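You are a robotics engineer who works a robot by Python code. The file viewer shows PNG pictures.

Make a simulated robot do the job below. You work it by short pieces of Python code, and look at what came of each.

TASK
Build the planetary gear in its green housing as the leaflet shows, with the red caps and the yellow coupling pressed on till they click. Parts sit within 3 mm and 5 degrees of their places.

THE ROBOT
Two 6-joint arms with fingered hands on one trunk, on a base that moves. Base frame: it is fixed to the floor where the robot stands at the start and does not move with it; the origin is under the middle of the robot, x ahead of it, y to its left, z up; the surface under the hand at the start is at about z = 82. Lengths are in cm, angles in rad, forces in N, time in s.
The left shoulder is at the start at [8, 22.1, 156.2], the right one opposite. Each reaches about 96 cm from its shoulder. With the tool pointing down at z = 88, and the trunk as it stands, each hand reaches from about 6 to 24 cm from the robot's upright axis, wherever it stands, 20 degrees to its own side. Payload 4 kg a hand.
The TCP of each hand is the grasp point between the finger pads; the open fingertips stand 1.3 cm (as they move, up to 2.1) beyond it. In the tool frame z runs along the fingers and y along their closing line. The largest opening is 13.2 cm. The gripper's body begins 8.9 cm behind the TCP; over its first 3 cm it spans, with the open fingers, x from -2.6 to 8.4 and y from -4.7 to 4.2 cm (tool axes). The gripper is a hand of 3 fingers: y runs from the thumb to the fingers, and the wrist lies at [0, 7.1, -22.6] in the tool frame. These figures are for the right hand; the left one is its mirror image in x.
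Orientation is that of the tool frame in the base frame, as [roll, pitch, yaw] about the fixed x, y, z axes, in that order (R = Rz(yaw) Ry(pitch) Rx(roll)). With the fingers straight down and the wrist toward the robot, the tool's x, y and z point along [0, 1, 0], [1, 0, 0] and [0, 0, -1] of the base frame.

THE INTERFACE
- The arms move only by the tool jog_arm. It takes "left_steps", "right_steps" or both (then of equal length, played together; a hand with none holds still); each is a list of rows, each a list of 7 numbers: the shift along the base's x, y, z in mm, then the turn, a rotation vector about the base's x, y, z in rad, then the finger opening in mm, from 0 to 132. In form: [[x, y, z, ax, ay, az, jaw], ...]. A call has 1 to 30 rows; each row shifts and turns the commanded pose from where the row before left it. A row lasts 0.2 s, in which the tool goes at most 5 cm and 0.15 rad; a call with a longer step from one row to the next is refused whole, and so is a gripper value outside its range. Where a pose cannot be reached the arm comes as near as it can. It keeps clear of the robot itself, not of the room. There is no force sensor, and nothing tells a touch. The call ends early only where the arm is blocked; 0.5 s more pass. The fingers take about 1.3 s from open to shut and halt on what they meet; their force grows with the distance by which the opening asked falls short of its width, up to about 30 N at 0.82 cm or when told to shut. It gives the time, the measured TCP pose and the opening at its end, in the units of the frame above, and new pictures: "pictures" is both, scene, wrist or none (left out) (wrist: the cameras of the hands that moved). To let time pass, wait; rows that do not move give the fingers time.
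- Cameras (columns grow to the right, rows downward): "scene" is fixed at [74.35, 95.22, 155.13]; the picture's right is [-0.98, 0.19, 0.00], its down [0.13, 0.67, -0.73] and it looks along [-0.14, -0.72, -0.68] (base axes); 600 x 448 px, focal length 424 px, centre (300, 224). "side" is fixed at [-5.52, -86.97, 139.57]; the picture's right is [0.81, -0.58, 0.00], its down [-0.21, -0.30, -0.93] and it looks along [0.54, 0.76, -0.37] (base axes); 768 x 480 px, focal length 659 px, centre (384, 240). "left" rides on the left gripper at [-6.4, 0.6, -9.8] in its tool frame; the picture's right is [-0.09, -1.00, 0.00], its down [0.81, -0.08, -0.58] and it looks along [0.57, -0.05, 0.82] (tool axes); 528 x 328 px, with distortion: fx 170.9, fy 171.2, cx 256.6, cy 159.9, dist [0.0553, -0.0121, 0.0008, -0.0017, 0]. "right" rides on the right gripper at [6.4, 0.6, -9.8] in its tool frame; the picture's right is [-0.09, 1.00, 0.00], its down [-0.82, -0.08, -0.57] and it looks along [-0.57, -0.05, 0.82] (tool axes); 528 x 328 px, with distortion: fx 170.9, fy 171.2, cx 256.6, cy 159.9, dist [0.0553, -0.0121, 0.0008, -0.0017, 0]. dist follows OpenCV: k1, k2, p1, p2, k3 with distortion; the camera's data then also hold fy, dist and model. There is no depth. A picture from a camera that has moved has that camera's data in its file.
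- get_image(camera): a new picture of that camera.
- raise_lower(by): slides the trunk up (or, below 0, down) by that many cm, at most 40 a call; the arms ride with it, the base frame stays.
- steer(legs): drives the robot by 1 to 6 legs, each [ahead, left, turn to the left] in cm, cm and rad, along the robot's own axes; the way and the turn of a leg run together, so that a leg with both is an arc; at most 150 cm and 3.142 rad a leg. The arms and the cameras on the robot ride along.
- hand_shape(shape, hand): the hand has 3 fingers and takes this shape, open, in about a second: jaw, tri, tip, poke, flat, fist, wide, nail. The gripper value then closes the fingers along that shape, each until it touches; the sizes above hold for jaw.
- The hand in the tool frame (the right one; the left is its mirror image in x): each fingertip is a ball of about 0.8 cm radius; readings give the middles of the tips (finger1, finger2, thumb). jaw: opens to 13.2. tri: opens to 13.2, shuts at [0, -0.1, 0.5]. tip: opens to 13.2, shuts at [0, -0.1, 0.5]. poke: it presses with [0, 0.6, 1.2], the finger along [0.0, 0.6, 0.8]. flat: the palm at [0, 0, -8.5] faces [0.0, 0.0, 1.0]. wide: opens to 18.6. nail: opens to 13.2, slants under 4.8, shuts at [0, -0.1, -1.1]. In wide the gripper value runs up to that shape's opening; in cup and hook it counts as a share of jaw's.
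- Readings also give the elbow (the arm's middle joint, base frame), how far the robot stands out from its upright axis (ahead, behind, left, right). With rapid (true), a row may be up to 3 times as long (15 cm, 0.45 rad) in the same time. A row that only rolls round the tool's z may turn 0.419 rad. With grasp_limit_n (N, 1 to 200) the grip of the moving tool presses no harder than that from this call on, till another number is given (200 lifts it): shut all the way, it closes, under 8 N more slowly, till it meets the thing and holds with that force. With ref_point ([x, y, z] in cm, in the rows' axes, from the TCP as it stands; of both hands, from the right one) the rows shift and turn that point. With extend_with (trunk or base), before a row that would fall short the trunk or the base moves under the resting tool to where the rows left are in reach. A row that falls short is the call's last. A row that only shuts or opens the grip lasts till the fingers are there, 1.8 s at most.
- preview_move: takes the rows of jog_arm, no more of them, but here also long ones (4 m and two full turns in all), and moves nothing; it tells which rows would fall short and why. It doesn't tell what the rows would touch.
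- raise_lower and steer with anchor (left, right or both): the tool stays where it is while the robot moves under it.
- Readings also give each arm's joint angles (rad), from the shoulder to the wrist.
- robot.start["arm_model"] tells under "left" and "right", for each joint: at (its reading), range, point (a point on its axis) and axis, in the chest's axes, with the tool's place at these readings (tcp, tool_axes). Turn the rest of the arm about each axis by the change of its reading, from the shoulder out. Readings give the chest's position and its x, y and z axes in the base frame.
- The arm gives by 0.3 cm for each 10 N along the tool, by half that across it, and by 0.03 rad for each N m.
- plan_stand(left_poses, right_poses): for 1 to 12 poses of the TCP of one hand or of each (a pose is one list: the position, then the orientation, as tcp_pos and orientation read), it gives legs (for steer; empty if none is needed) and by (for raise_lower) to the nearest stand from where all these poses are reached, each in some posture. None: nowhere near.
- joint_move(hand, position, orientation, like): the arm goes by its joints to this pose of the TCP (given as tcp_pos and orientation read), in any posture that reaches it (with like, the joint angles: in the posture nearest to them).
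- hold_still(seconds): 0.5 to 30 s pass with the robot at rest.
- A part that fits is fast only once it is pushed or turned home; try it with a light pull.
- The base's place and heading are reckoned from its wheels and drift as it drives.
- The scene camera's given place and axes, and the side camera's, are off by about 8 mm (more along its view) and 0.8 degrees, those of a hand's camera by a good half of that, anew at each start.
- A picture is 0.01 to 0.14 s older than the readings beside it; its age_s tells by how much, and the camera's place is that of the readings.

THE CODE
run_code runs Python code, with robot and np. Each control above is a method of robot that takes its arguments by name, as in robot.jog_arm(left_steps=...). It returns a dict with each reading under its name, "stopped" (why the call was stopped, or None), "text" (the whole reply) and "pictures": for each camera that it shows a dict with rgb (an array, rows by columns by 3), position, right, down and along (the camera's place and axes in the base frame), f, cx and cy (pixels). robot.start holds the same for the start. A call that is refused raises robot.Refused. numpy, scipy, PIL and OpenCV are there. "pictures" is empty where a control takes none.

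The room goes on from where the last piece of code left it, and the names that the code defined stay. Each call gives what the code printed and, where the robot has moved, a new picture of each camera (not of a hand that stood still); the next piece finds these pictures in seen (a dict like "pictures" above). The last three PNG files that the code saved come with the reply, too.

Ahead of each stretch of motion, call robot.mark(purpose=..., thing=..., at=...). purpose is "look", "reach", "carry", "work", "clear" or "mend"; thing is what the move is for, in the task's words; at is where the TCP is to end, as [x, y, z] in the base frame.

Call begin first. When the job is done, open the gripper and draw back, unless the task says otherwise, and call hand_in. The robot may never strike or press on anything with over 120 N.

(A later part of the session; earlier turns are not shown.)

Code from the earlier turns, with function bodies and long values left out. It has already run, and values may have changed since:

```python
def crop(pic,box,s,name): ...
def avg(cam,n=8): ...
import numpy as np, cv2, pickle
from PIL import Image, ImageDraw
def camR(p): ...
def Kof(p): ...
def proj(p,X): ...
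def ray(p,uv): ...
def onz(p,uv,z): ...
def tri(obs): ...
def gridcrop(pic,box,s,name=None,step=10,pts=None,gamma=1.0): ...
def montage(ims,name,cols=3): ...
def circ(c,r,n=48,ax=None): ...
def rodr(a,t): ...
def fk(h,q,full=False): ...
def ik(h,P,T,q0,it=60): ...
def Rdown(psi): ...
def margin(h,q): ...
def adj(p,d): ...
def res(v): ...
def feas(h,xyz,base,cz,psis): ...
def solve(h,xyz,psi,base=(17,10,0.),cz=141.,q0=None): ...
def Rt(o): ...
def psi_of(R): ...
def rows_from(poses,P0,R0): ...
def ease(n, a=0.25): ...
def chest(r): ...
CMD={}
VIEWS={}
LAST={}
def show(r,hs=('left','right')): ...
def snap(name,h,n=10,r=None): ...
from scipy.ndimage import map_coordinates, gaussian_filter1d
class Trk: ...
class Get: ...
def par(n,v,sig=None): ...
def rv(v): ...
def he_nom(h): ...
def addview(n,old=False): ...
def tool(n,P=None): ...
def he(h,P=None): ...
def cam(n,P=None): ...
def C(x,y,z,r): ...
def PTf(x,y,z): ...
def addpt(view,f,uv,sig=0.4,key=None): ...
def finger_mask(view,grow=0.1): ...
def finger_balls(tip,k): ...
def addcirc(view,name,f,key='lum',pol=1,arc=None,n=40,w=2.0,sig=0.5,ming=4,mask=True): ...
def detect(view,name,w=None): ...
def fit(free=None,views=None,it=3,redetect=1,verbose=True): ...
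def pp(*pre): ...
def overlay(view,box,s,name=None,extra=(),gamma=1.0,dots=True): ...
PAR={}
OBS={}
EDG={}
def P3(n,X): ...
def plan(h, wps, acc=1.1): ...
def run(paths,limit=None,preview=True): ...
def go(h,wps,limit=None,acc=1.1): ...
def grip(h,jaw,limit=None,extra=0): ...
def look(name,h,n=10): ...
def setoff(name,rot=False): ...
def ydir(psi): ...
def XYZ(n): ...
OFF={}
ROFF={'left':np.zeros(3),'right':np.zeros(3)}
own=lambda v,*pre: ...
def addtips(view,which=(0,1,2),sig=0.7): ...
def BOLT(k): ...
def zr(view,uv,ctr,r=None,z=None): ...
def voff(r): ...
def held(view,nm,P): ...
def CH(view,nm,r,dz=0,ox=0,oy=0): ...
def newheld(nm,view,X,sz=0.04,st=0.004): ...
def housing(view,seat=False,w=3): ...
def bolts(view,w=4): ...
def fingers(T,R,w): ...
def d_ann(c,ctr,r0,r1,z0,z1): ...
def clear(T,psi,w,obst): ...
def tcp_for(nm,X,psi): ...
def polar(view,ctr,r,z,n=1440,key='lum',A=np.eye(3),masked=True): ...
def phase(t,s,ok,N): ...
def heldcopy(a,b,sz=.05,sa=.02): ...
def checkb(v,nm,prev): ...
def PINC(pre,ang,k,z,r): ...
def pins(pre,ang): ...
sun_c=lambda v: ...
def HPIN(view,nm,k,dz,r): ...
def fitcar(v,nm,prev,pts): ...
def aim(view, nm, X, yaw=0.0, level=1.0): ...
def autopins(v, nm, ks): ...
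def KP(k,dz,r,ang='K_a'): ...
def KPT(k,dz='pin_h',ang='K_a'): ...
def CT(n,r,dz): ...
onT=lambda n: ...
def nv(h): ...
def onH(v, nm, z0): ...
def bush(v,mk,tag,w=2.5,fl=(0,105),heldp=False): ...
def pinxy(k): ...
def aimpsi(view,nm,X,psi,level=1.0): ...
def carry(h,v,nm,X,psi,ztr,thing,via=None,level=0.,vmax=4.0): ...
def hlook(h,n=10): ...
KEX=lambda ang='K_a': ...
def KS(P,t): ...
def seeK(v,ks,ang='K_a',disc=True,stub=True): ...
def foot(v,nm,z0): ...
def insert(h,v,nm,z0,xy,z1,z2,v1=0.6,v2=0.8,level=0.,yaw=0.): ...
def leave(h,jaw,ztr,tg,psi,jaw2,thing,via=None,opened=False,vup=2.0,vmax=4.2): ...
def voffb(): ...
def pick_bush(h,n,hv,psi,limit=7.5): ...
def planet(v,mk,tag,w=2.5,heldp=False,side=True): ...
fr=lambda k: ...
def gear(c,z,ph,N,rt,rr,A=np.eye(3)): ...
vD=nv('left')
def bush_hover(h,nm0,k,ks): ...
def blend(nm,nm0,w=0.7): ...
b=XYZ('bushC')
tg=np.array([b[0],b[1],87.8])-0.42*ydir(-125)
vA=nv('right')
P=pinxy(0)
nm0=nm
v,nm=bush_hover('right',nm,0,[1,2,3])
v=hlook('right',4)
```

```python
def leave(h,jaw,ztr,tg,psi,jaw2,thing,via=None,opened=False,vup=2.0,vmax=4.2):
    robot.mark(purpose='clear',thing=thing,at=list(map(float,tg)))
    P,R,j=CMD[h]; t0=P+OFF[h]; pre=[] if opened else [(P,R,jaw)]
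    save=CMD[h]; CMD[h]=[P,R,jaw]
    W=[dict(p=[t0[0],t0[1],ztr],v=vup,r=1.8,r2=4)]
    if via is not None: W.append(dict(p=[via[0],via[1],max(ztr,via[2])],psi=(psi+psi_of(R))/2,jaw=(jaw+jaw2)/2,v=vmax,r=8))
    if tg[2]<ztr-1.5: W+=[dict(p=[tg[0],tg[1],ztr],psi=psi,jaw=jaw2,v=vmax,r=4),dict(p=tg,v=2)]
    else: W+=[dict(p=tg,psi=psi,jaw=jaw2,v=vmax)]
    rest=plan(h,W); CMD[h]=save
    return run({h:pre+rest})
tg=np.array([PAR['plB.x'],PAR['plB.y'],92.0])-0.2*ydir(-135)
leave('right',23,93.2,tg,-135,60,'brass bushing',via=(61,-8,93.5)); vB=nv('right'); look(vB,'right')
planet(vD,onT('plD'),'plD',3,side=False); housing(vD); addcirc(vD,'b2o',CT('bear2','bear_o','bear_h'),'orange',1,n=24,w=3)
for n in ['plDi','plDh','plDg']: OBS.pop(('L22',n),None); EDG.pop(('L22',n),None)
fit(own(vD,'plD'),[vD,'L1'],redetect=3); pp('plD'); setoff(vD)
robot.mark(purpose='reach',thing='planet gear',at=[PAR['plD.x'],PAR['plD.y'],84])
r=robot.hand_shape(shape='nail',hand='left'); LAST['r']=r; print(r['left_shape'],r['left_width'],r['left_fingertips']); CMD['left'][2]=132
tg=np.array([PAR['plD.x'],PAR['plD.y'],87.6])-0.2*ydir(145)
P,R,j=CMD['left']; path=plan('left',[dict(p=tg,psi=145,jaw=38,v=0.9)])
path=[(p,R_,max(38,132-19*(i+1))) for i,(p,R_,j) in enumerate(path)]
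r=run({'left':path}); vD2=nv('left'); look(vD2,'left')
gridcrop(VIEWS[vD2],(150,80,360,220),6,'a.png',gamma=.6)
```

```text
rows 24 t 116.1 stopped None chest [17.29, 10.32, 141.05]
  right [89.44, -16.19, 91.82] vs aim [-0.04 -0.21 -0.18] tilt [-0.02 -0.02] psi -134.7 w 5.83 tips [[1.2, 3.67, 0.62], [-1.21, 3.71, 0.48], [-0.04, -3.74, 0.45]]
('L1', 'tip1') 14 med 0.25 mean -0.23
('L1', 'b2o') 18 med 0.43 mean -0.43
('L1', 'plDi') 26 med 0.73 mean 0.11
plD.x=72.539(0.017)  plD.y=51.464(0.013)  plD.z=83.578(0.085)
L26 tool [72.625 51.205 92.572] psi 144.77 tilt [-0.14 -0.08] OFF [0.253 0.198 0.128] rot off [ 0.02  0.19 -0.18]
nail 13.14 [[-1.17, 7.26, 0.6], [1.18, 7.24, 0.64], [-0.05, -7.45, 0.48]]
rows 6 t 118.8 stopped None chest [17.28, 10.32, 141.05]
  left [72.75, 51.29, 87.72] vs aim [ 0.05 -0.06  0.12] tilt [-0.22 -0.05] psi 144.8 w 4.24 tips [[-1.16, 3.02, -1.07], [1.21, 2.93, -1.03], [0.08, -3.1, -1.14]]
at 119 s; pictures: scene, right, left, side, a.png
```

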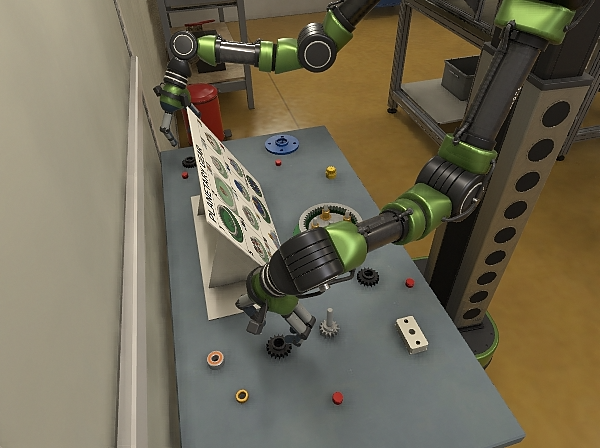

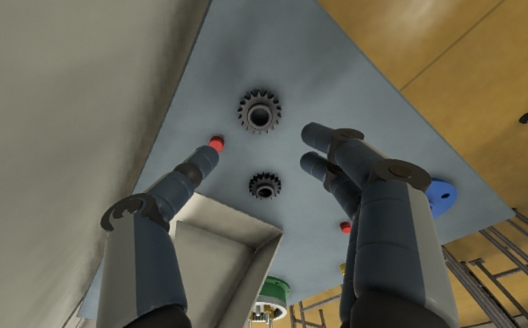

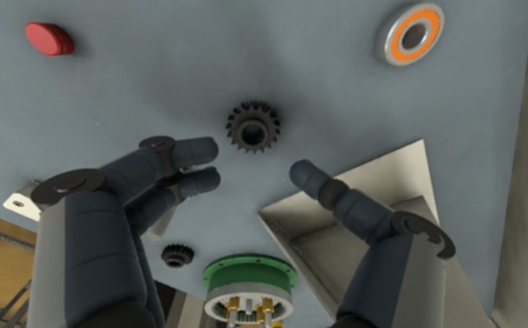

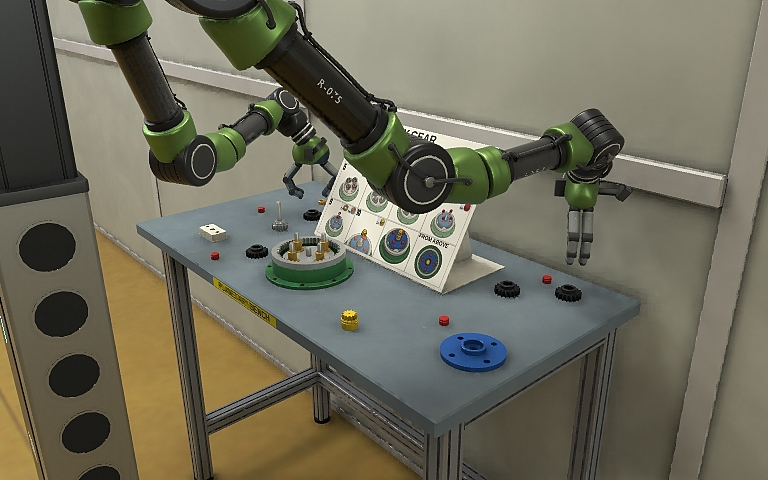

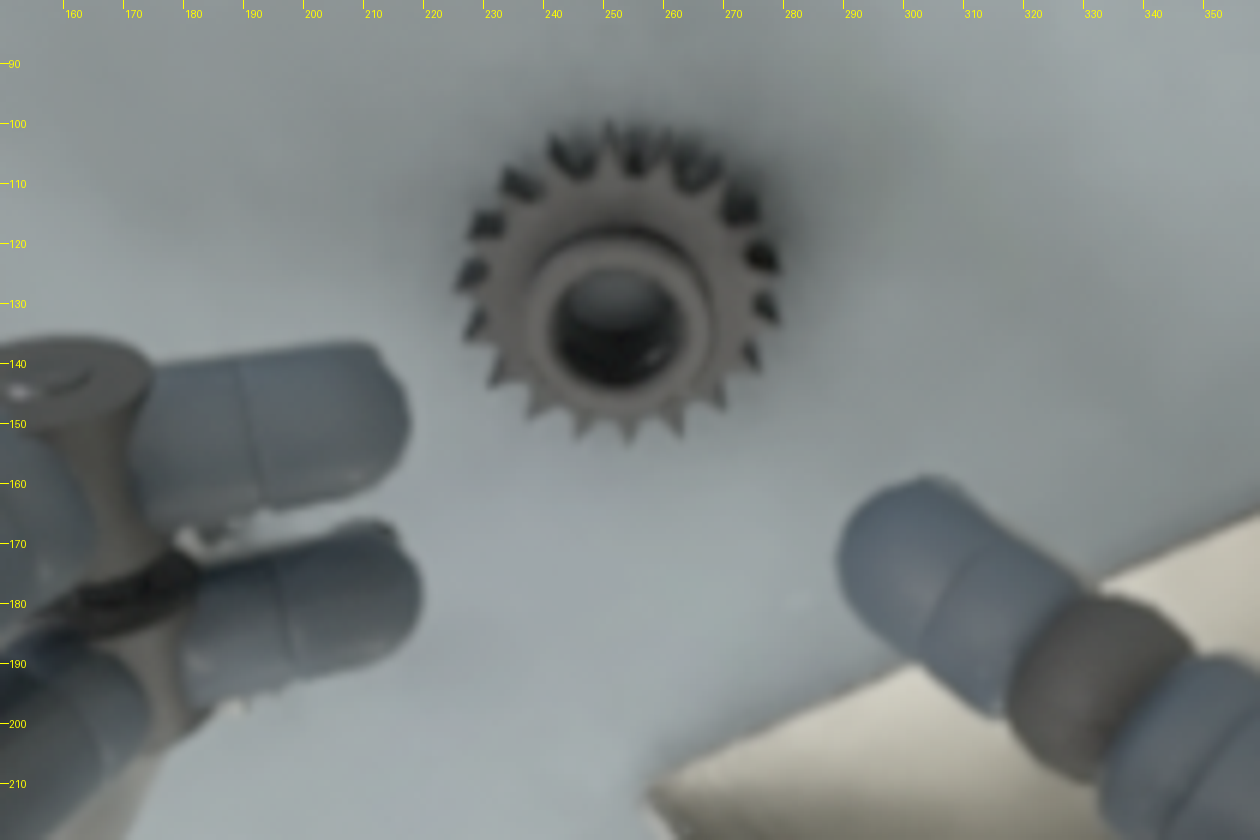

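```python
def toolpt(h,uv,x):
    a,B=he(h); q={k:VIEWS['L1'][k] for k in ('f','fy','cx','cy','dist')}; q['position']=a; q['right'],q['down'],q['along']=B.T
    d=ray(q,uv)[0]; return a+d*(x-a[0])/d[0]
gridcrop(VIEWS[vD2],(0,110,528,328),2.6,'a.png',20,gamma=.6)
for nme,uv,x in [('f DIP',(159,143),-2.05),('f PIP',(74,183),-2.3),('f tip',(205,149),-1.2),('t tip',(303,173),0),('t DIP',(333,193),0),('t PIP',(424,232),-1.2)]: print(nme,toolpt('left',uv,x))
print('jaw L1'); 
for nme,uv,x in [('f DIP',(183,137),-2.05),('f PIP',(127,171),-2.3),('f tip',(218,138),-1.2),('t tip',(290,159),0),('t DIP',(310,176),0),('t PIP',(372,209),-1.2)]: print(nme,toolpt('left',uv,x))
S7={c:avg(c,3) for c in ['side']}; gridcrop(S7['side'],(275,130,350,225),9,'b.png',gamma=.7)
```

```text
f DIP [-2.05   4.731 -2.204]
f PIP [-2.3    5.742 -5.392]
f tip [-1.2    2.907 -1.07 ]
t tip [ 0.    -3.166 -1.081]
t DIP [ 0.    -4.502 -2.678]
t PIP [-1.2   -6.413 -5.614]
jaw L1
f DIP [-2.05   3.889 -1.409]
f PIP [-2.3    4.637 -4.67 ]
f tip [-1.2    2.435  0.38 ]
t tip [ 0.    -2.567  0.406]
t DIP [ 0.    -3.552 -1.329]
t PIP [-1.2   -4.976 -4.699]
at 119 s; pictures: a.png, b.png
```

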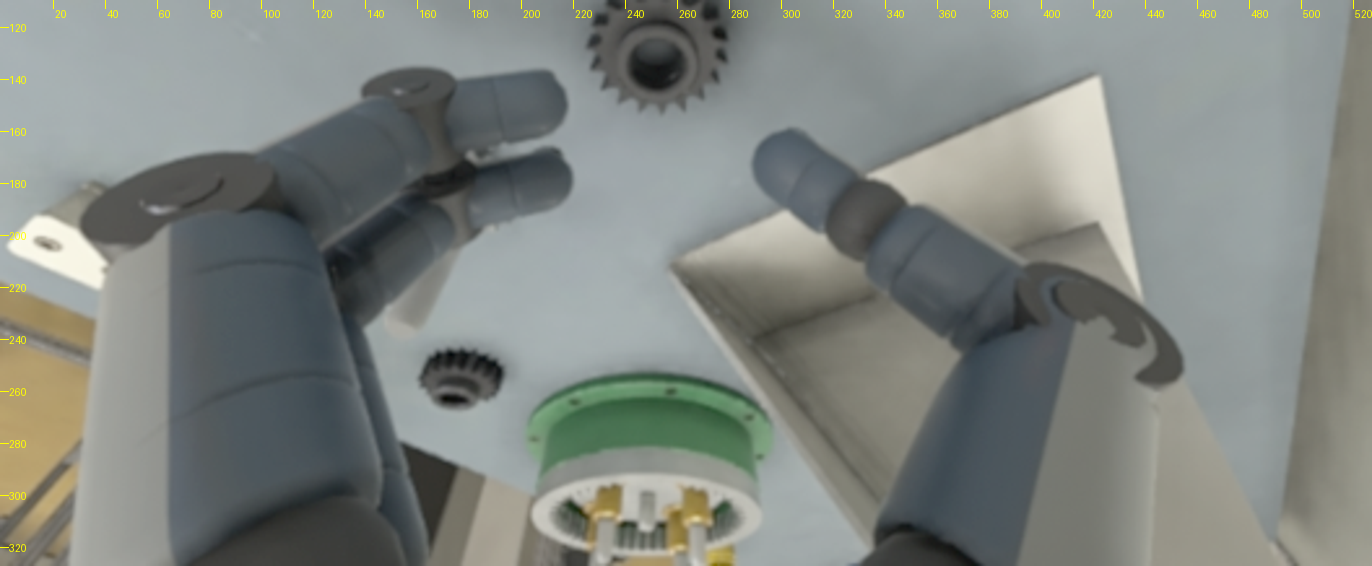

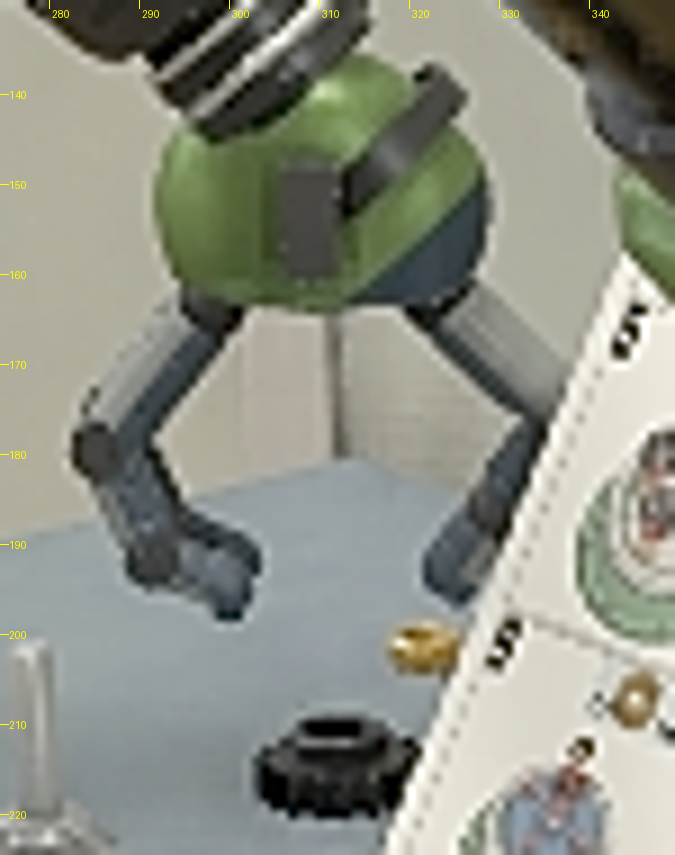

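```python
def finger_balls(tip,k):
    s=1 if k<2 else -1; x=(np.sign(tip[0])*1.2 if k<2 else 0); T=np.array([x,tip[1],tip[2]]); y=abs(tip[1]); nail=tip[2]<-0.3
    th=np.radians(((58 if k<2 else 42)+(3.0-y)*5) if nail else ((40 if k<2 else 30)+(2.45-y)*9))
    D=T+(2.2 if k<2 else 2.05)*np.array([0,s*np.sin(th),-np.cos(th)]); M=np.array([x,s*2.6,-9.6])
    d=D-M; L=np.linalg.norm(d); l1,l2=5.4,3.4 if k<2 else 3.6; aa=(l1*l1-l2*l2+L*L)/(2*L); hh=np.sqrt(max(0,l1*l1-aa*aa))
    n=np.array([0,d[2],-d[1]])/L*s; K=M+d/L*aa+n*hh; out=[]
    for u in np.linspace(0,1,9): out.append((T+(D-T)*u,0.8+0.08*u))
    for u in np.linspace(0,1,7): out.append((D+(K-D)*u,0.92+0.2*u))
    for u in np.linspace(0,1,7): out.append((K+(M-K)*u,1.2))
    return out
def outline(N,rt,rr,wt,wr,m=5):
    # flank sample points (polar) of a gear with a tooth at angle 0
    u=np.linspace(0.15,0.85,m); R=[];Aa=[];Sg=[]
    for k in range(N):
        for s in (-1,1):
            r=rr+(rt-rr)*u; R.append(r); Aa.append(2*np.pi*k/N+s*(wr+(wt-wr)*u)/r); Sg.append(s)
    return np.array(R),np.array(Aa)
GEO={'pl':(18,2.42,1.95,0.03,0.21),'sun':(14,1.92,1.45,0.03,0.19)}
def gphase(v,c,A=np.eye(3),kind='pl',hide=None,ret=False,masked=True):
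    N=GEO[kind][0]; R,Aa=outline(*GEO[kind]); cm=cam(v); img=np.sqrt(cm['rgb'].astype(float).mean(2)); M=finger_mask(v)
    gx=cv2.Sobel(img,cv2.CV_64F,1,0,ksize=1)/2; gy=cv2.Sobel(img,cv2.CV_64F,0,1,ksize=1)/2; sc=[]; phs=np.arange(0,360/N,0.25)
    for ph in phs:
        a=Aa+np.radians(ph); X=np.array(c)+np.stack([R*np.cos(a),R*np.sin(a),0*a],-1)@A.T; u=proj(cm,X.reshape(-1,3)).reshape(*R.shape,2)
        t=u[:,-1]-u[:,0]; t/=np.linalg.norm(t,axis=1)[:,None]; n=np.c_[t[:,1],-t[:,0]]
        co=[u[...,1],u[...,0]]; g=map_coordinates(gx,co,order=1)*n[:,0:1]+map_coordinates(gy,co,order=1)*n[:,1:2]
        ok=map_coordinates(M.astype(float),co,order=0,cval=1)<.5 if masked else np.ones(R.shape,bool)
        if hide is not None: ok&=~hide(X)
        f=np.abs((g*ok).sum(1)); sc.append(f.sum()/max(ok.sum(),1))
    sc=np.array(sc); sm=gaussian_filter1d(sc,2,mode='wrap'); k=np.argmax(sm)
    return (phs[k],sm[k]/sm.mean()) if not ret else (phs,sc)
def gearpts(c,ph,kind='pl',A=np.eye(3)):
    N,rt,rr,wt,wr=GEO[kind]; R,Aa=outline(N,rt,rr,wt,wr,3); a=Aa+np.radians(ph); b=np.radians(ph)+np.arange(N)*2*np.pi/N
    return np.array(c)+np.r_[np.stack([R*np.cos(a),R*np.sin(a),0*a],-1).reshape(-1,3),np.c_[rt*np.cos(b),rt*np.sin(b),0*b]]@A.T
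par('pl_g',1.2); OBS.pop(('L1','plDi'),None); EDG.pop(('L1','plDi'),None)
v=vD2; planet(v,onT('plD'),'plD',3,side=False); housing(v); addcirc(v,'b2o',CT('bear2','bear_o','bear_h'),'orange',1,n=24,w=3)
fit(own(v,'plD',vD+'.'),[v,vD],redetect=3); pp('plD'); setoff(v)
top=lambda n:np.array([PAR[n+'.x'],PAR[n+'.y'],PAR['tab']+PAR['pl_g']])
for x,n in [(vD,'plD'),(vD2,'plD'),('L25','plC'),('L24','plC'),('R29','plC'),('R30','plC')]: print(x,n,gphase(x,top(n)))
ph=gphase(v,top('plD'))[0]
a=VIEWS[v]['rgb'].copy(); M=finger_mask(v).astype(np.uint8); a[cv2.morphologyEx(M,cv2.MORPH_GRADIENT,np.ones((2,2)))>0]=(255,0,255)
montage([overlay(v,(218,92,288,162),9,None,[gearpts(top('plD'),ph)],gamma=.5,dots=False),Image.fromarray(a)],'a.png',2)
```

```text
plD.x=72.510(0.018)  plD.y=51.463(0.011)  plD.z=83.578(0.085)
L27 tool [72.655 51.35  87.579] psi 144.80 tilt [-0.14 -0.05] OFF [0.205 0.199 0.107] rot off [ 0.05  0.19 -0.15]
L26 plD (np.float64(2.5), np.float64(1.5309371026950338))
L27 plD (np.float64(3.0), np.float64(1.6061109360111931))
L25 plC (np.float64(12.25), np.float64(2.0213446302731573))
L24 plC (np.float64(12.25), np.float64(1.7609777840731848))
R29 plC (np.float64(12.75), np.float64(1.6256763207918157))
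R30 plC (np.float64(12.75), np.float64(1.7264369437984155))
at 119 s; pictures: a.png
```

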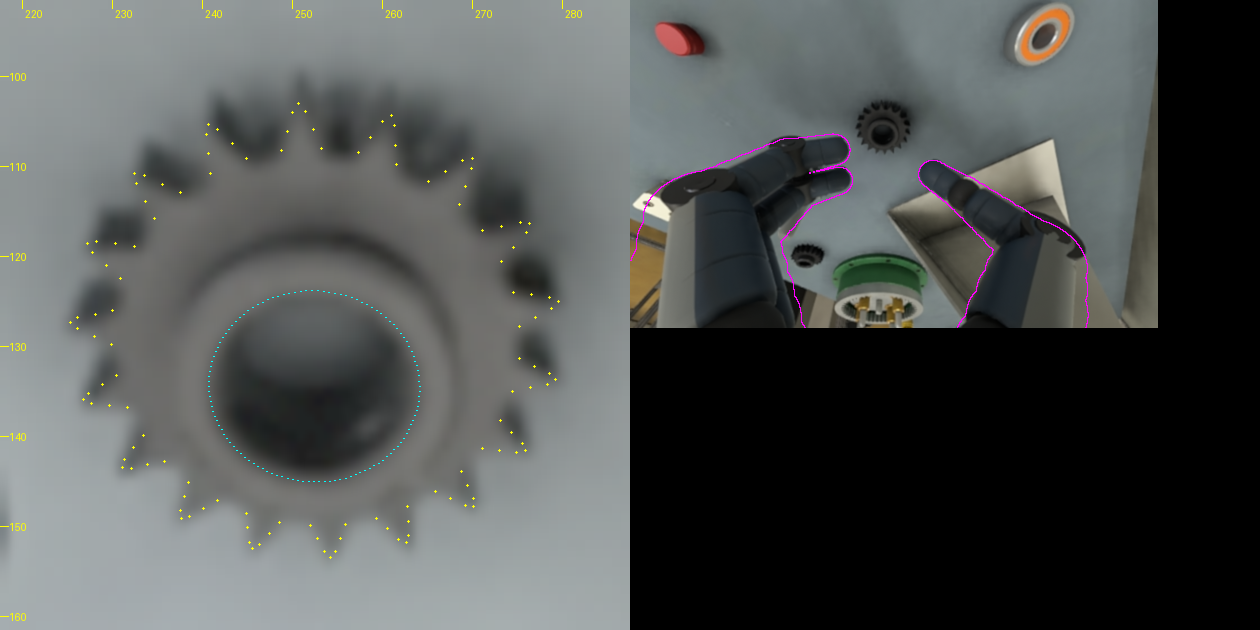

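```python
ROFF['left']=np.radians([0.05,0.1,-0.1])
g=np.array([PAR['plD.x'],PAR['plD.y'],83.2])-0.15*ydir(145)
robot.mark(purpose='reach',thing='planet gear',at=list(g))
r=go('left',[dict(p=g+[0,0,3.2],psi=145,jaw=34,v=1.2),dict(p=g+[0,0,.8],v=0.9),dict(p=g,v=0.4)])
v=nv('left'); look(v,'left'); planet(v,onT('plD'),'plD',3,side=False); addcirc(v,'b2o',CT('bear2','bear_o','bear_h'),'orange',1,n=24,w=3); addcirc(v,'b2i',CT('bear2','bear_i','bear_h'),'orange',-1,n=24,w=3)
fit(own(v),[v],redetect=3); setoff(v); print(g)
overlay(v,(180,110,330,215),8,'a.png',[gearpts(top('plD'),3.0)],gamma=.5,dots=False); vpre=v
```

```text
rows 7 t 120.7 stopped None chest [17.28, 10.32, 141.05]
  left [72.64, 51.3, 83.23] vs aim [ 0.01 -0.08  0.03] tilt [ 0.22 -0.15] psi 145.3 w 3.33 tips [[-1.22, 2.46, -1.1], [1.19, 2.46, -1.04], [-0.05, -2.61, -1.08]]
('L28', 'plDi') 25 med 0.37 mean 0.37
('L28', 'b2o') 19 med 0.27 mean 0.27
L28 tool [72.697 51.312 83.134] psi 145.23 tilt [ 0.31 -0.21] OFF [0.269 0.134 0.041] rot off [-0.16 -0.21  0.13]
[72.633 51.377 83.2  ]
at 121 s; pictures: scene, left, side, a.png
```

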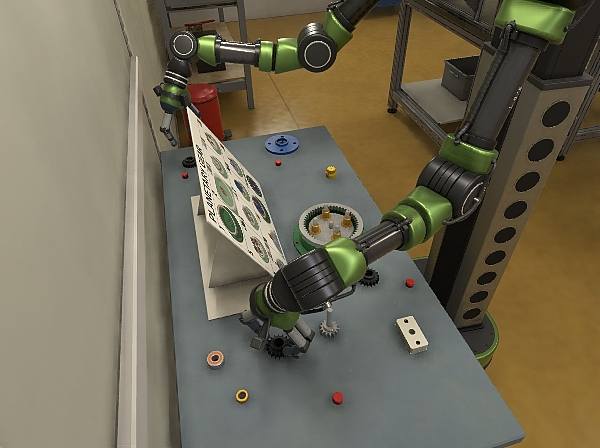

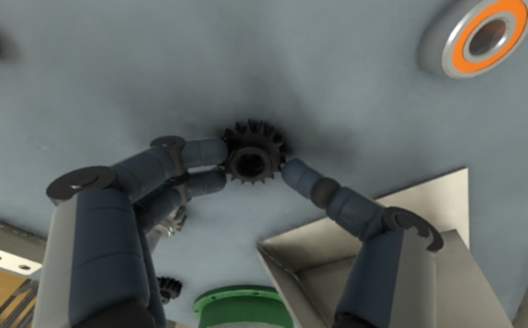

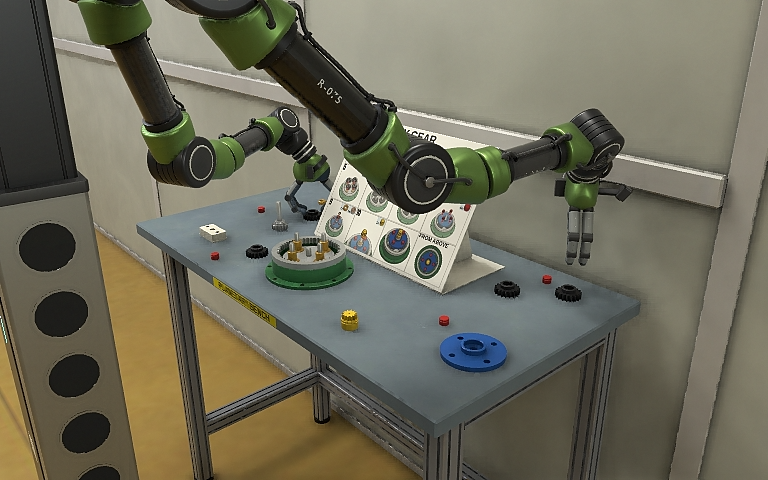

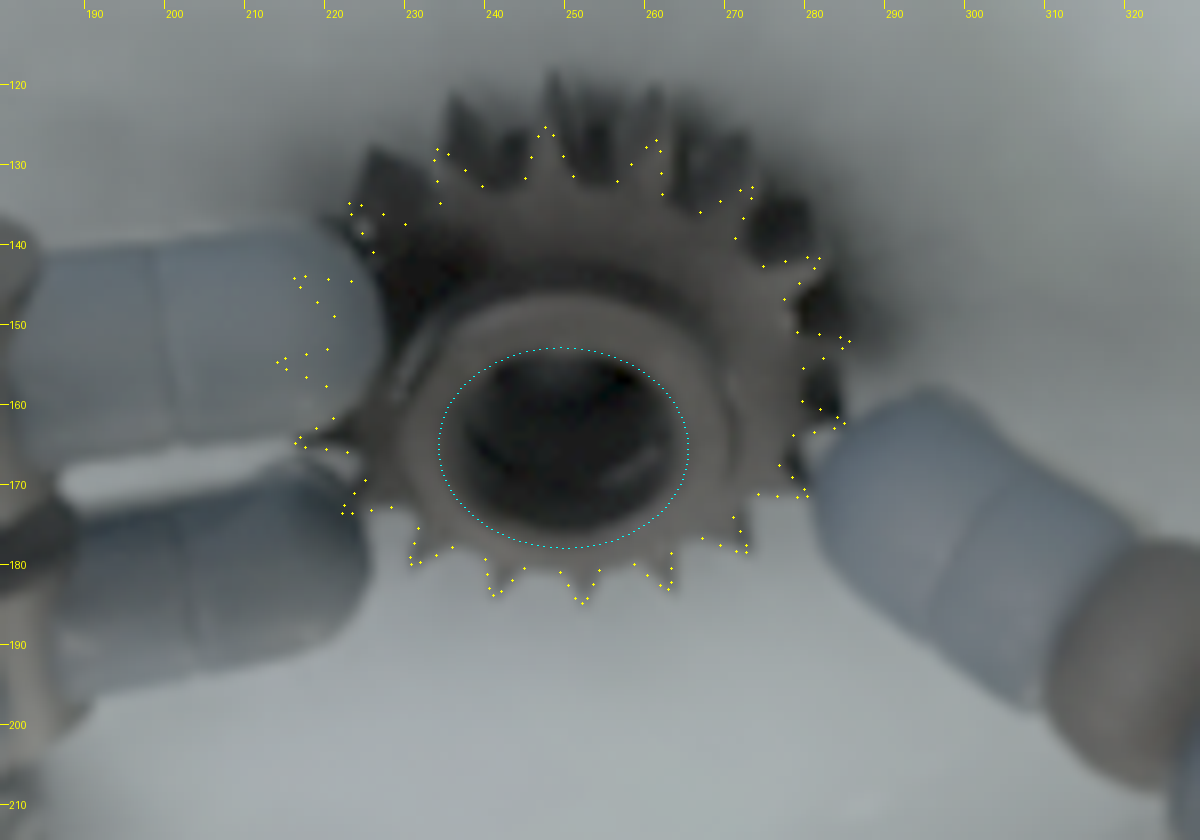

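```python
r=grip('left',0,limit=5)
v=nv('left'); look(v,'left'); addcirc(v,'b2o',CT('bear2','bear_o','bear_h'),'orange',1,n=24,w=3); addcirc(v,'b2i',CT('bear2','bear_i','bear_h'),'orange',-1,n=24,w=3); fit(own(v),[v],redetect=3); setoff(v)
overlay(v,(180,110,330,215),8,'a.png',[gearpts(top('plD'),3.0)],gamma=.5,dots=False)
```

```text
rows 1 t 121.9 stopped None chest [17.25, 10.33, 141.04]
  left [72.6, 51.34, 83.25] vs aim [-0.1   0.03  0.12] tilt [ 0.22 -0.15] psi 145.3 w 1.88 tips [[-1.23, 1.87, -1.01], [1.18, 1.87, -1.1], [0.01, -1.7, -1.24]]
('L29', 'b2i') 24 med 0.25 mean -0.25
L29 tool [72.632 51.353 83.186] psi 145.33 tilt [ 0.29 -0.19] OFF [0.204 0.174 0.093] rot off [-0.14 -0.19  0.23]
at 122 s; pictures: scene, left, side, a.png
```

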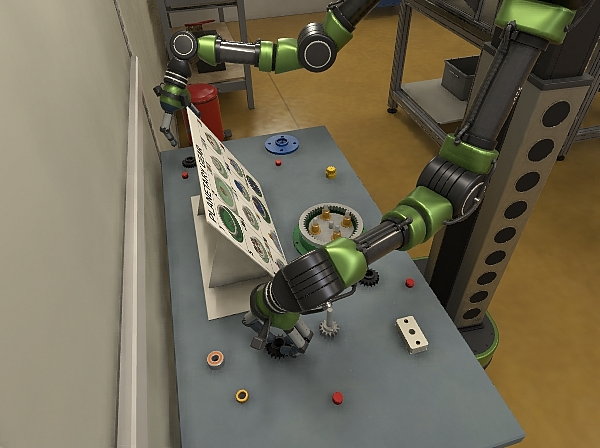

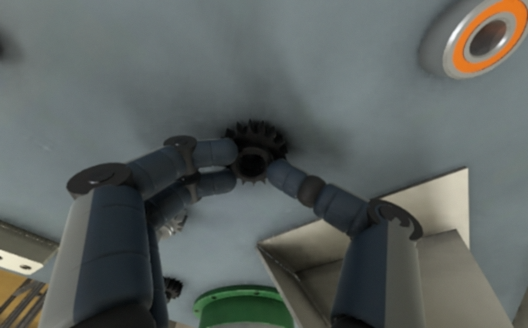

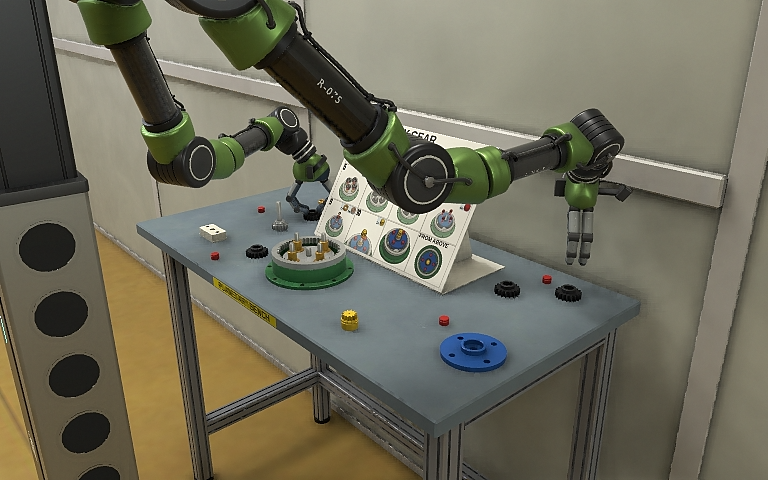

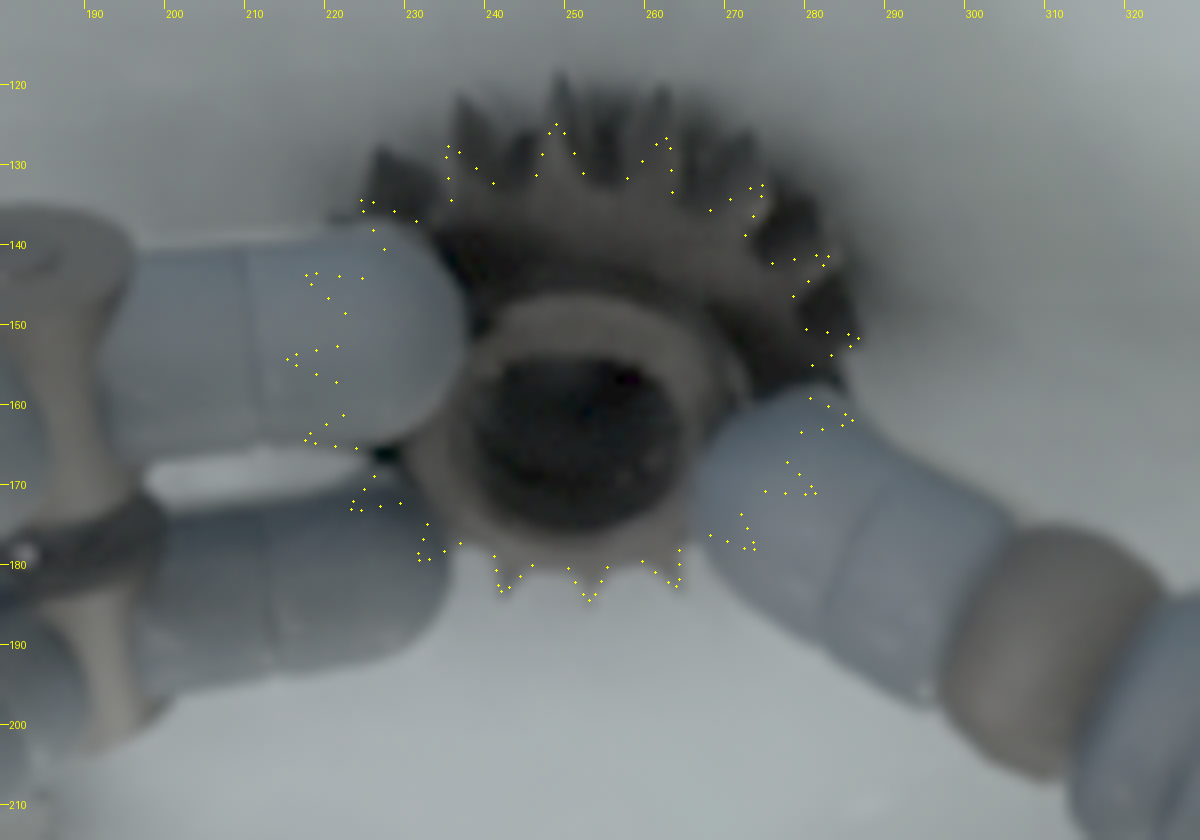

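```python
vg=v; nm='h'+v; newheld(nm,v,top('plD'),0.03,0.01); pp(nm)
robot.mark(purpose='carry',thing='planet gear',at=[55.1,27.8,87.0])
r=go('left',[dict(d=[0,0,1.2],v=0.7)])
v=nv('left'); look(v,'left')
montage([gridcrop(VIEWS[x],(200,110,310,205),6,gamma=.5) for x in (vg,v)],'a.png',2)
```

```text
hL29.x=-0.021(-1.000)  hL29.y=0.164(-1.000)  hL29.z=0.077(-1.000)  hL29.a=-0.006(-1.000)  hL29.b=0.000(-1.000)
rows 2 t 122.9 stopped None chest [17.27, 10.32, 141.05]
  left [72.86, 51.12, 84.36] vs aim [ 0.23 -0.23 -0.03] tilt [ 0.22 -0.15] psi 145.3 w 0.97 tips [[-1.26, 1.28, -1.12], [1.18, 1.37, -1.15], [-0.01, -1.33, -1.16]]
at 123 s; pictures: scene, left, side, a.png
```

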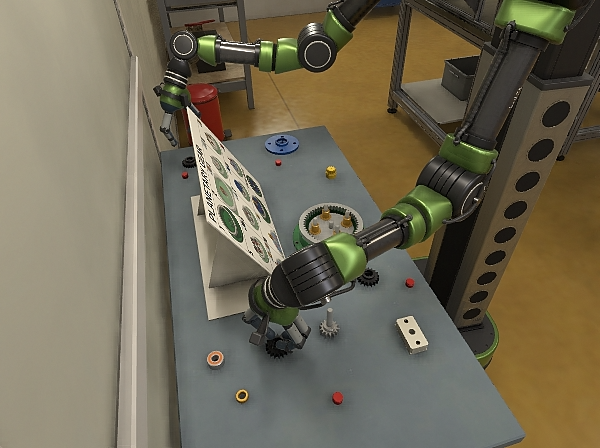

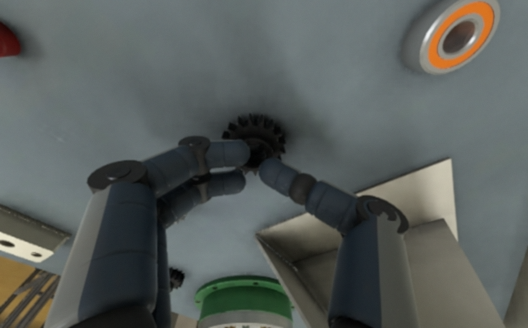

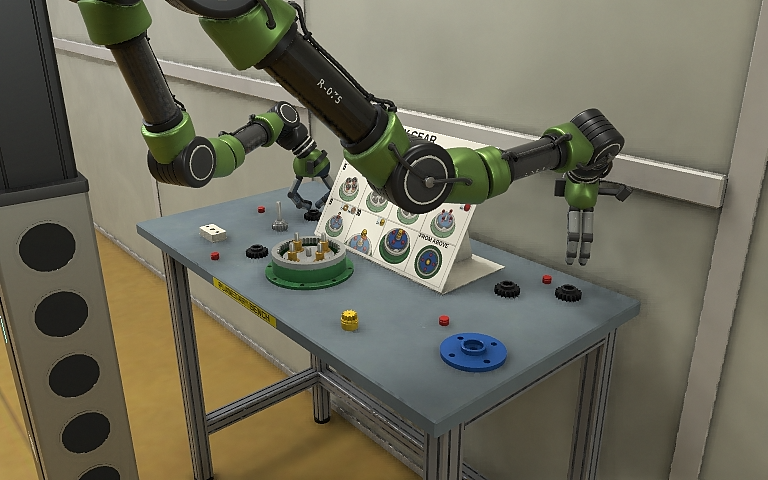

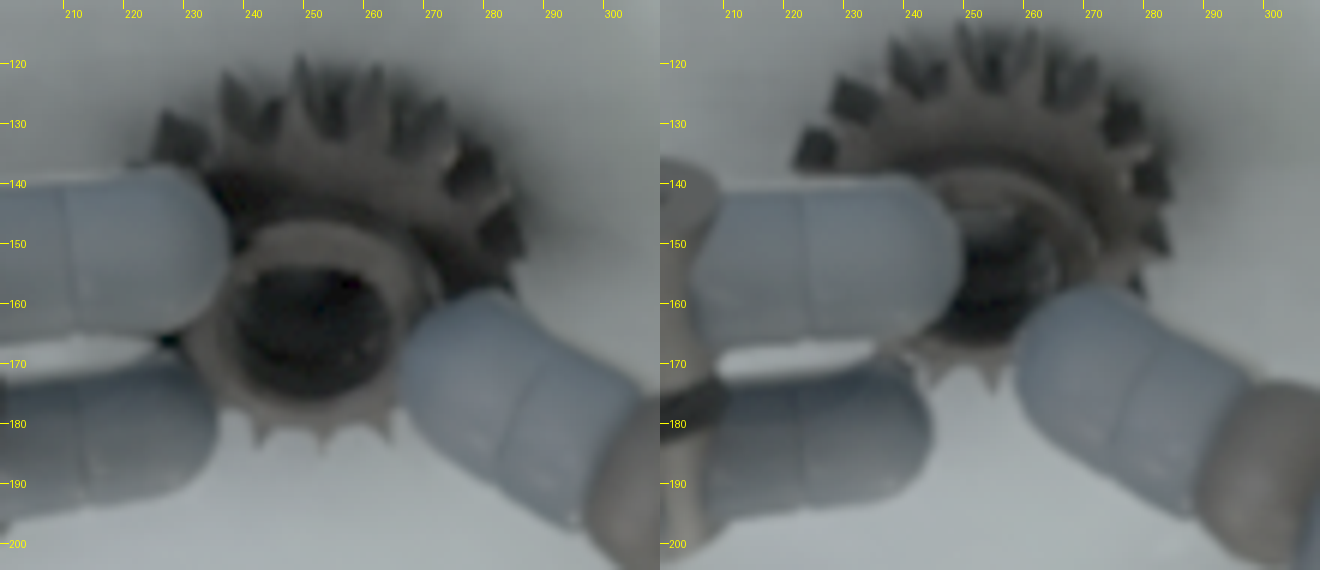

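```python
v0=v; addcirc(v,'b2o',CT('bear2','bear_o','bear_h'),'orange',1,n=24,w=3); addcirc(v,'b2i',CT('bear2','bear_i','bear_h'),'orange',-1,n=24,w=3); fit(own(v),[v],redetect=3,verbose=0); setoff(v)
overlay(v,(200,105,310,200),6,'b.png',[gearpts(top('plD'),3.0)],gamma=.5,dots=False)
g=np.array([PAR['plD.x'],PAR['plD.y'],82.8])-0.12*ydir(145)
OFF['left']=np.array([0.25,0.14,0.08])
robot.mark(purpose='mend',thing='planet gear',at=list(g))
P,R,j=CMD['left']; save=CMD['left']; CMD['left']=[P,R,32]; rest=plan('left',[dict(p=g+[0,0,0.7],v=.6),dict(p=g,v=0.35)]); CMD['left']=save
r=run({'left':[(P,R,32)]+rest})
v=nv('left'); look(v,'left'); addcirc(v,'b2o',CT('bear2','bear_o','bear_h'),'orange',1,n=24,w=3); addcirc(v,'b2i',CT('bear2','bear_i','bear_h'),'orange',-1,n=24,w=3); planet(v,onT('plD'),'plD',3,side=False); fit(own(v),[v],redetect=3); setoff(v)
overlay(v,(180,110,330,215),8,'a.png',[gearpts(top('plD'),3.0)],gamma=.5,dots=False)
```

```text
L30 tool [72.765 51.24  84.356] psi 145.32 tilt [ 0.29 -0.17] OFF [0.337 0.061 0.063] rot off [-0.12 -0.19  0.22]
rows 5 t 125.0 stopped None chest [17.24, 10.29, 141.05]
  left [72.66, 51.32, 83.04] vs aim [ 0.05 -0.07  0.24] tilt [ 0.48 -0.27] psi 145.3 w 3.21 tips [[-1.15, 2.41, -1.1], [1.15, 2.32, -1.1], [-0.05, -2.44, -1.11]]
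('L31', 'b2i') 24 med 0.38 mean -0.38
('L31', 'plDi') 26 med 0.80 mean 0.35
L31 tool [72.592 51.455 82.985] psi 145.14 tilt [ 0.53 -0.22] OFF [0.233 0.201 0.265] rot off [-0.18 -0.43  0.04]
at 125 s; pictures: scene, left, side, b.png, a.png
```

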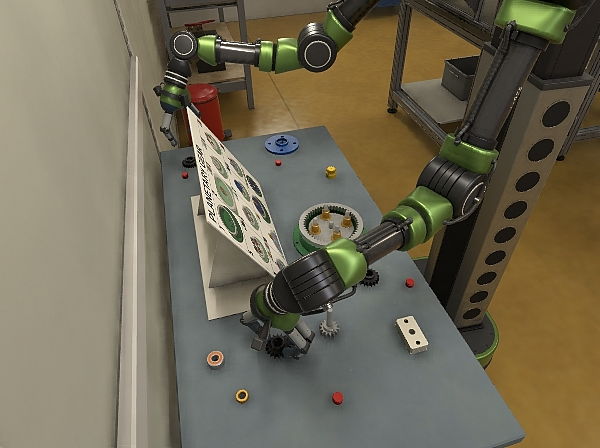

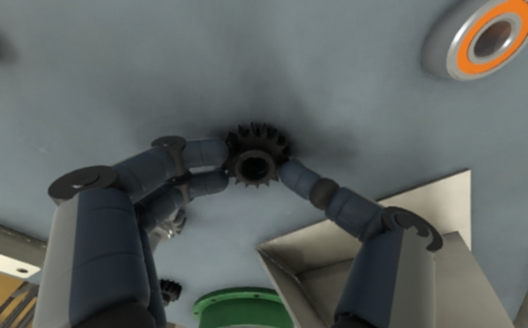

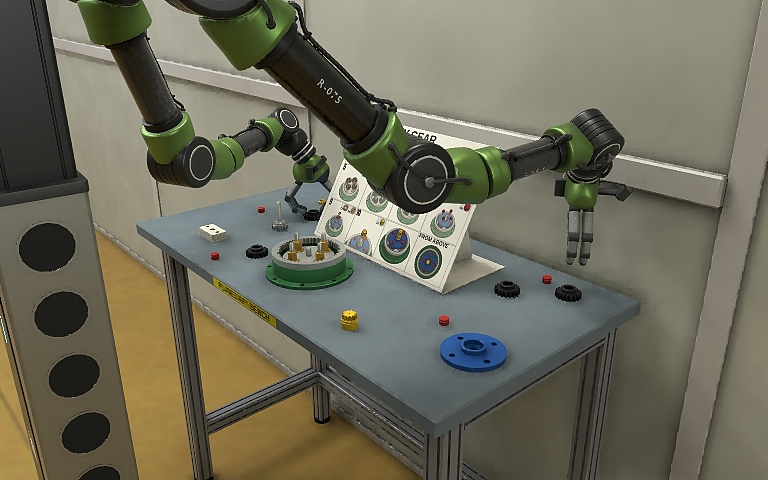

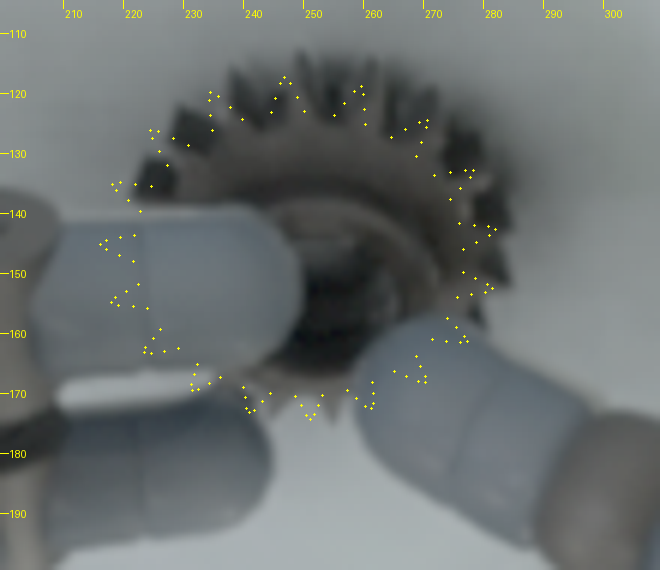

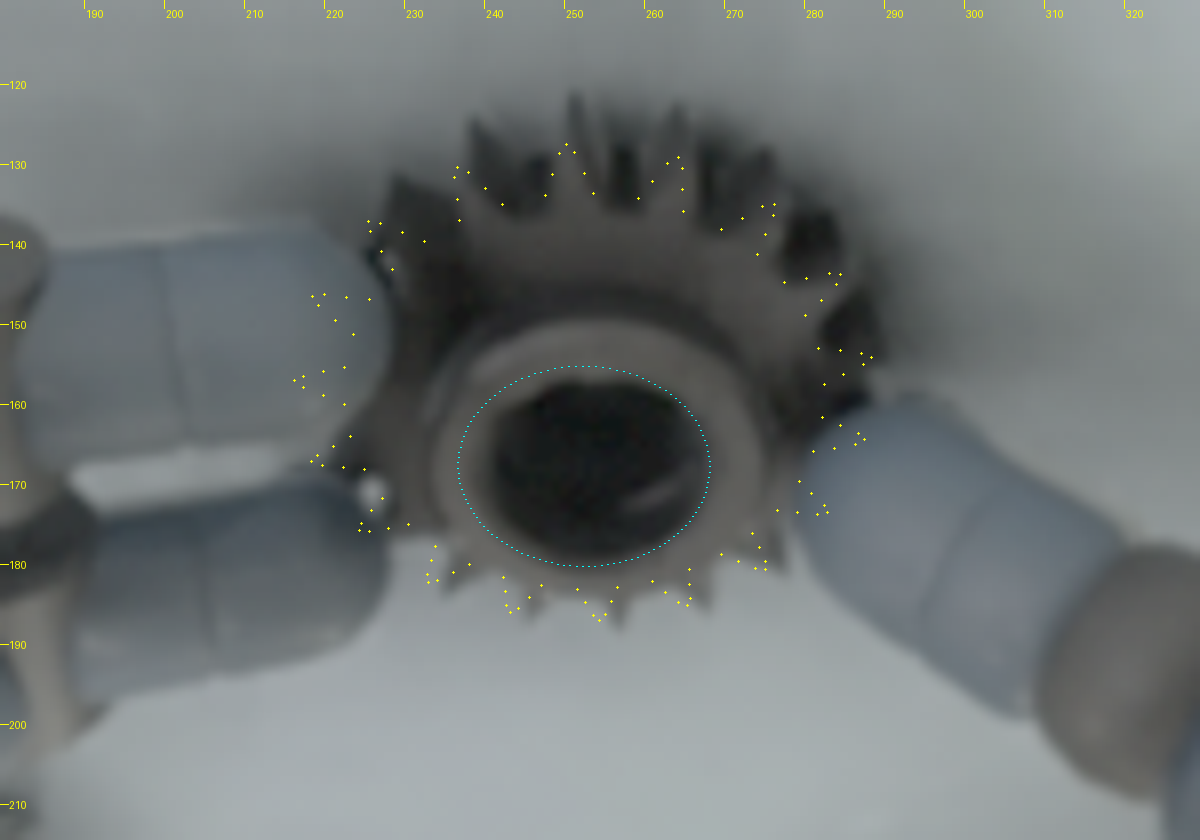

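```python
r=grip('left',0,limit=5)
v=nv('left'); look(v,'left'); addcirc(v,'b2o',CT('bear2','bear_o','bear_h'),'orange',1,n=24,w=3); addcirc(v,'b2i',CT('bear2','bear_i','bear_h'),'orange',-1,n=24,w=3); fit(own(v),[v],redetect=3); setoff(v)
overlay(v,(180,110,330,215),8,'a.png',[gearpts(top('plD'),3.0)],gamma=.5,dots=False)
```

```text
rows 1 t 126.2 stopped None chest [17.26, 10.27, 141.04]
  left [72.79, 51.36, 83.06] vs aim [ 0.2  -0.1   0.07] tilt [ 0.48 -0.27] psi 145.3 w 2.06 tips [[-1.23, 1.67, -1.07], [1.21, 1.86, -1.04], [-0.06, -2.02, -1.25]]
('L32', 'b2i') 24 med 0.26 mean -0.26
L32 tool [72.694 51.325 82.961] psi 145.25 tilt [ 0.43 -0.24] OFF [0.335 0.071 0.241] rot off [-0.19 -0.33  0.15]
at 126 s; pictures: scene, left, side, a.png
```

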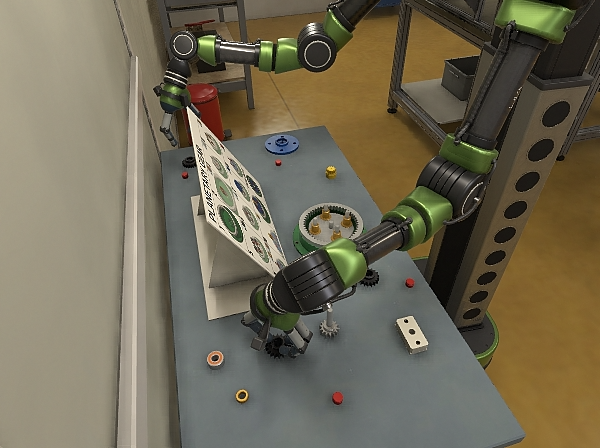

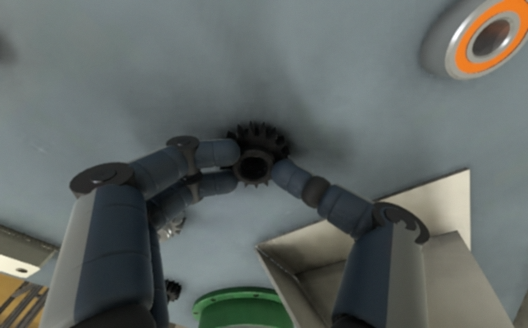

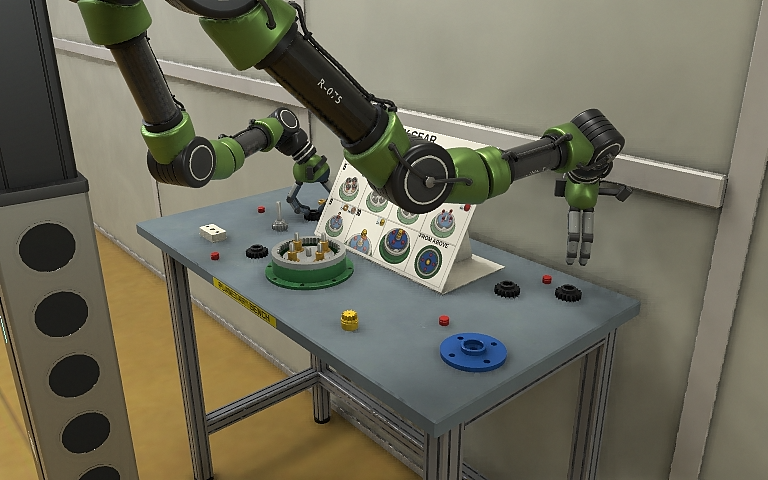

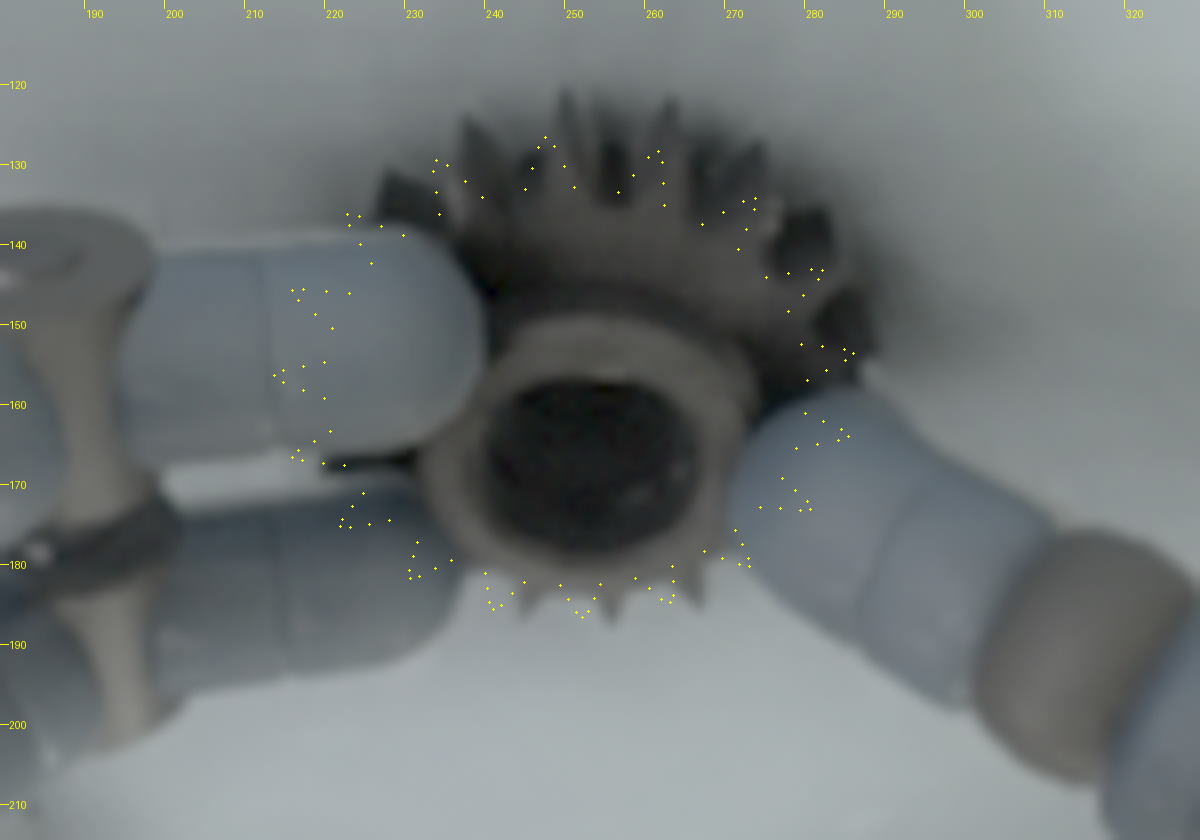

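```python
vg=v
robot.mark(purpose='carry',thing='planet gear',at=[55.1,27.8,87.0])
r=go('left',[dict(d=[0,0,1.4],v=0.7)])
v=nv('left'); look(v,'left')
montage([gridcrop(VIEWS[x],(200,110,310,205),6,gamma=.5) for x in (vg,v)],'a.png',2)
```

```text
rows 3 t 127.5 stopped None chest [17.28, 10.33, 141.04]
  left [72.65, 51.33, 84.19] vs aim [-0.04  0.01 -0.17] tilt [ 0.26 -0.18] psi 145.3 w 1.05 tips [[-1.24, 1.34, -1.14], [1.15, 1.14, -1.11], [0.06, -1.29, -1.21]]
at 128 s; pictures: scene, left, side, a.png
```

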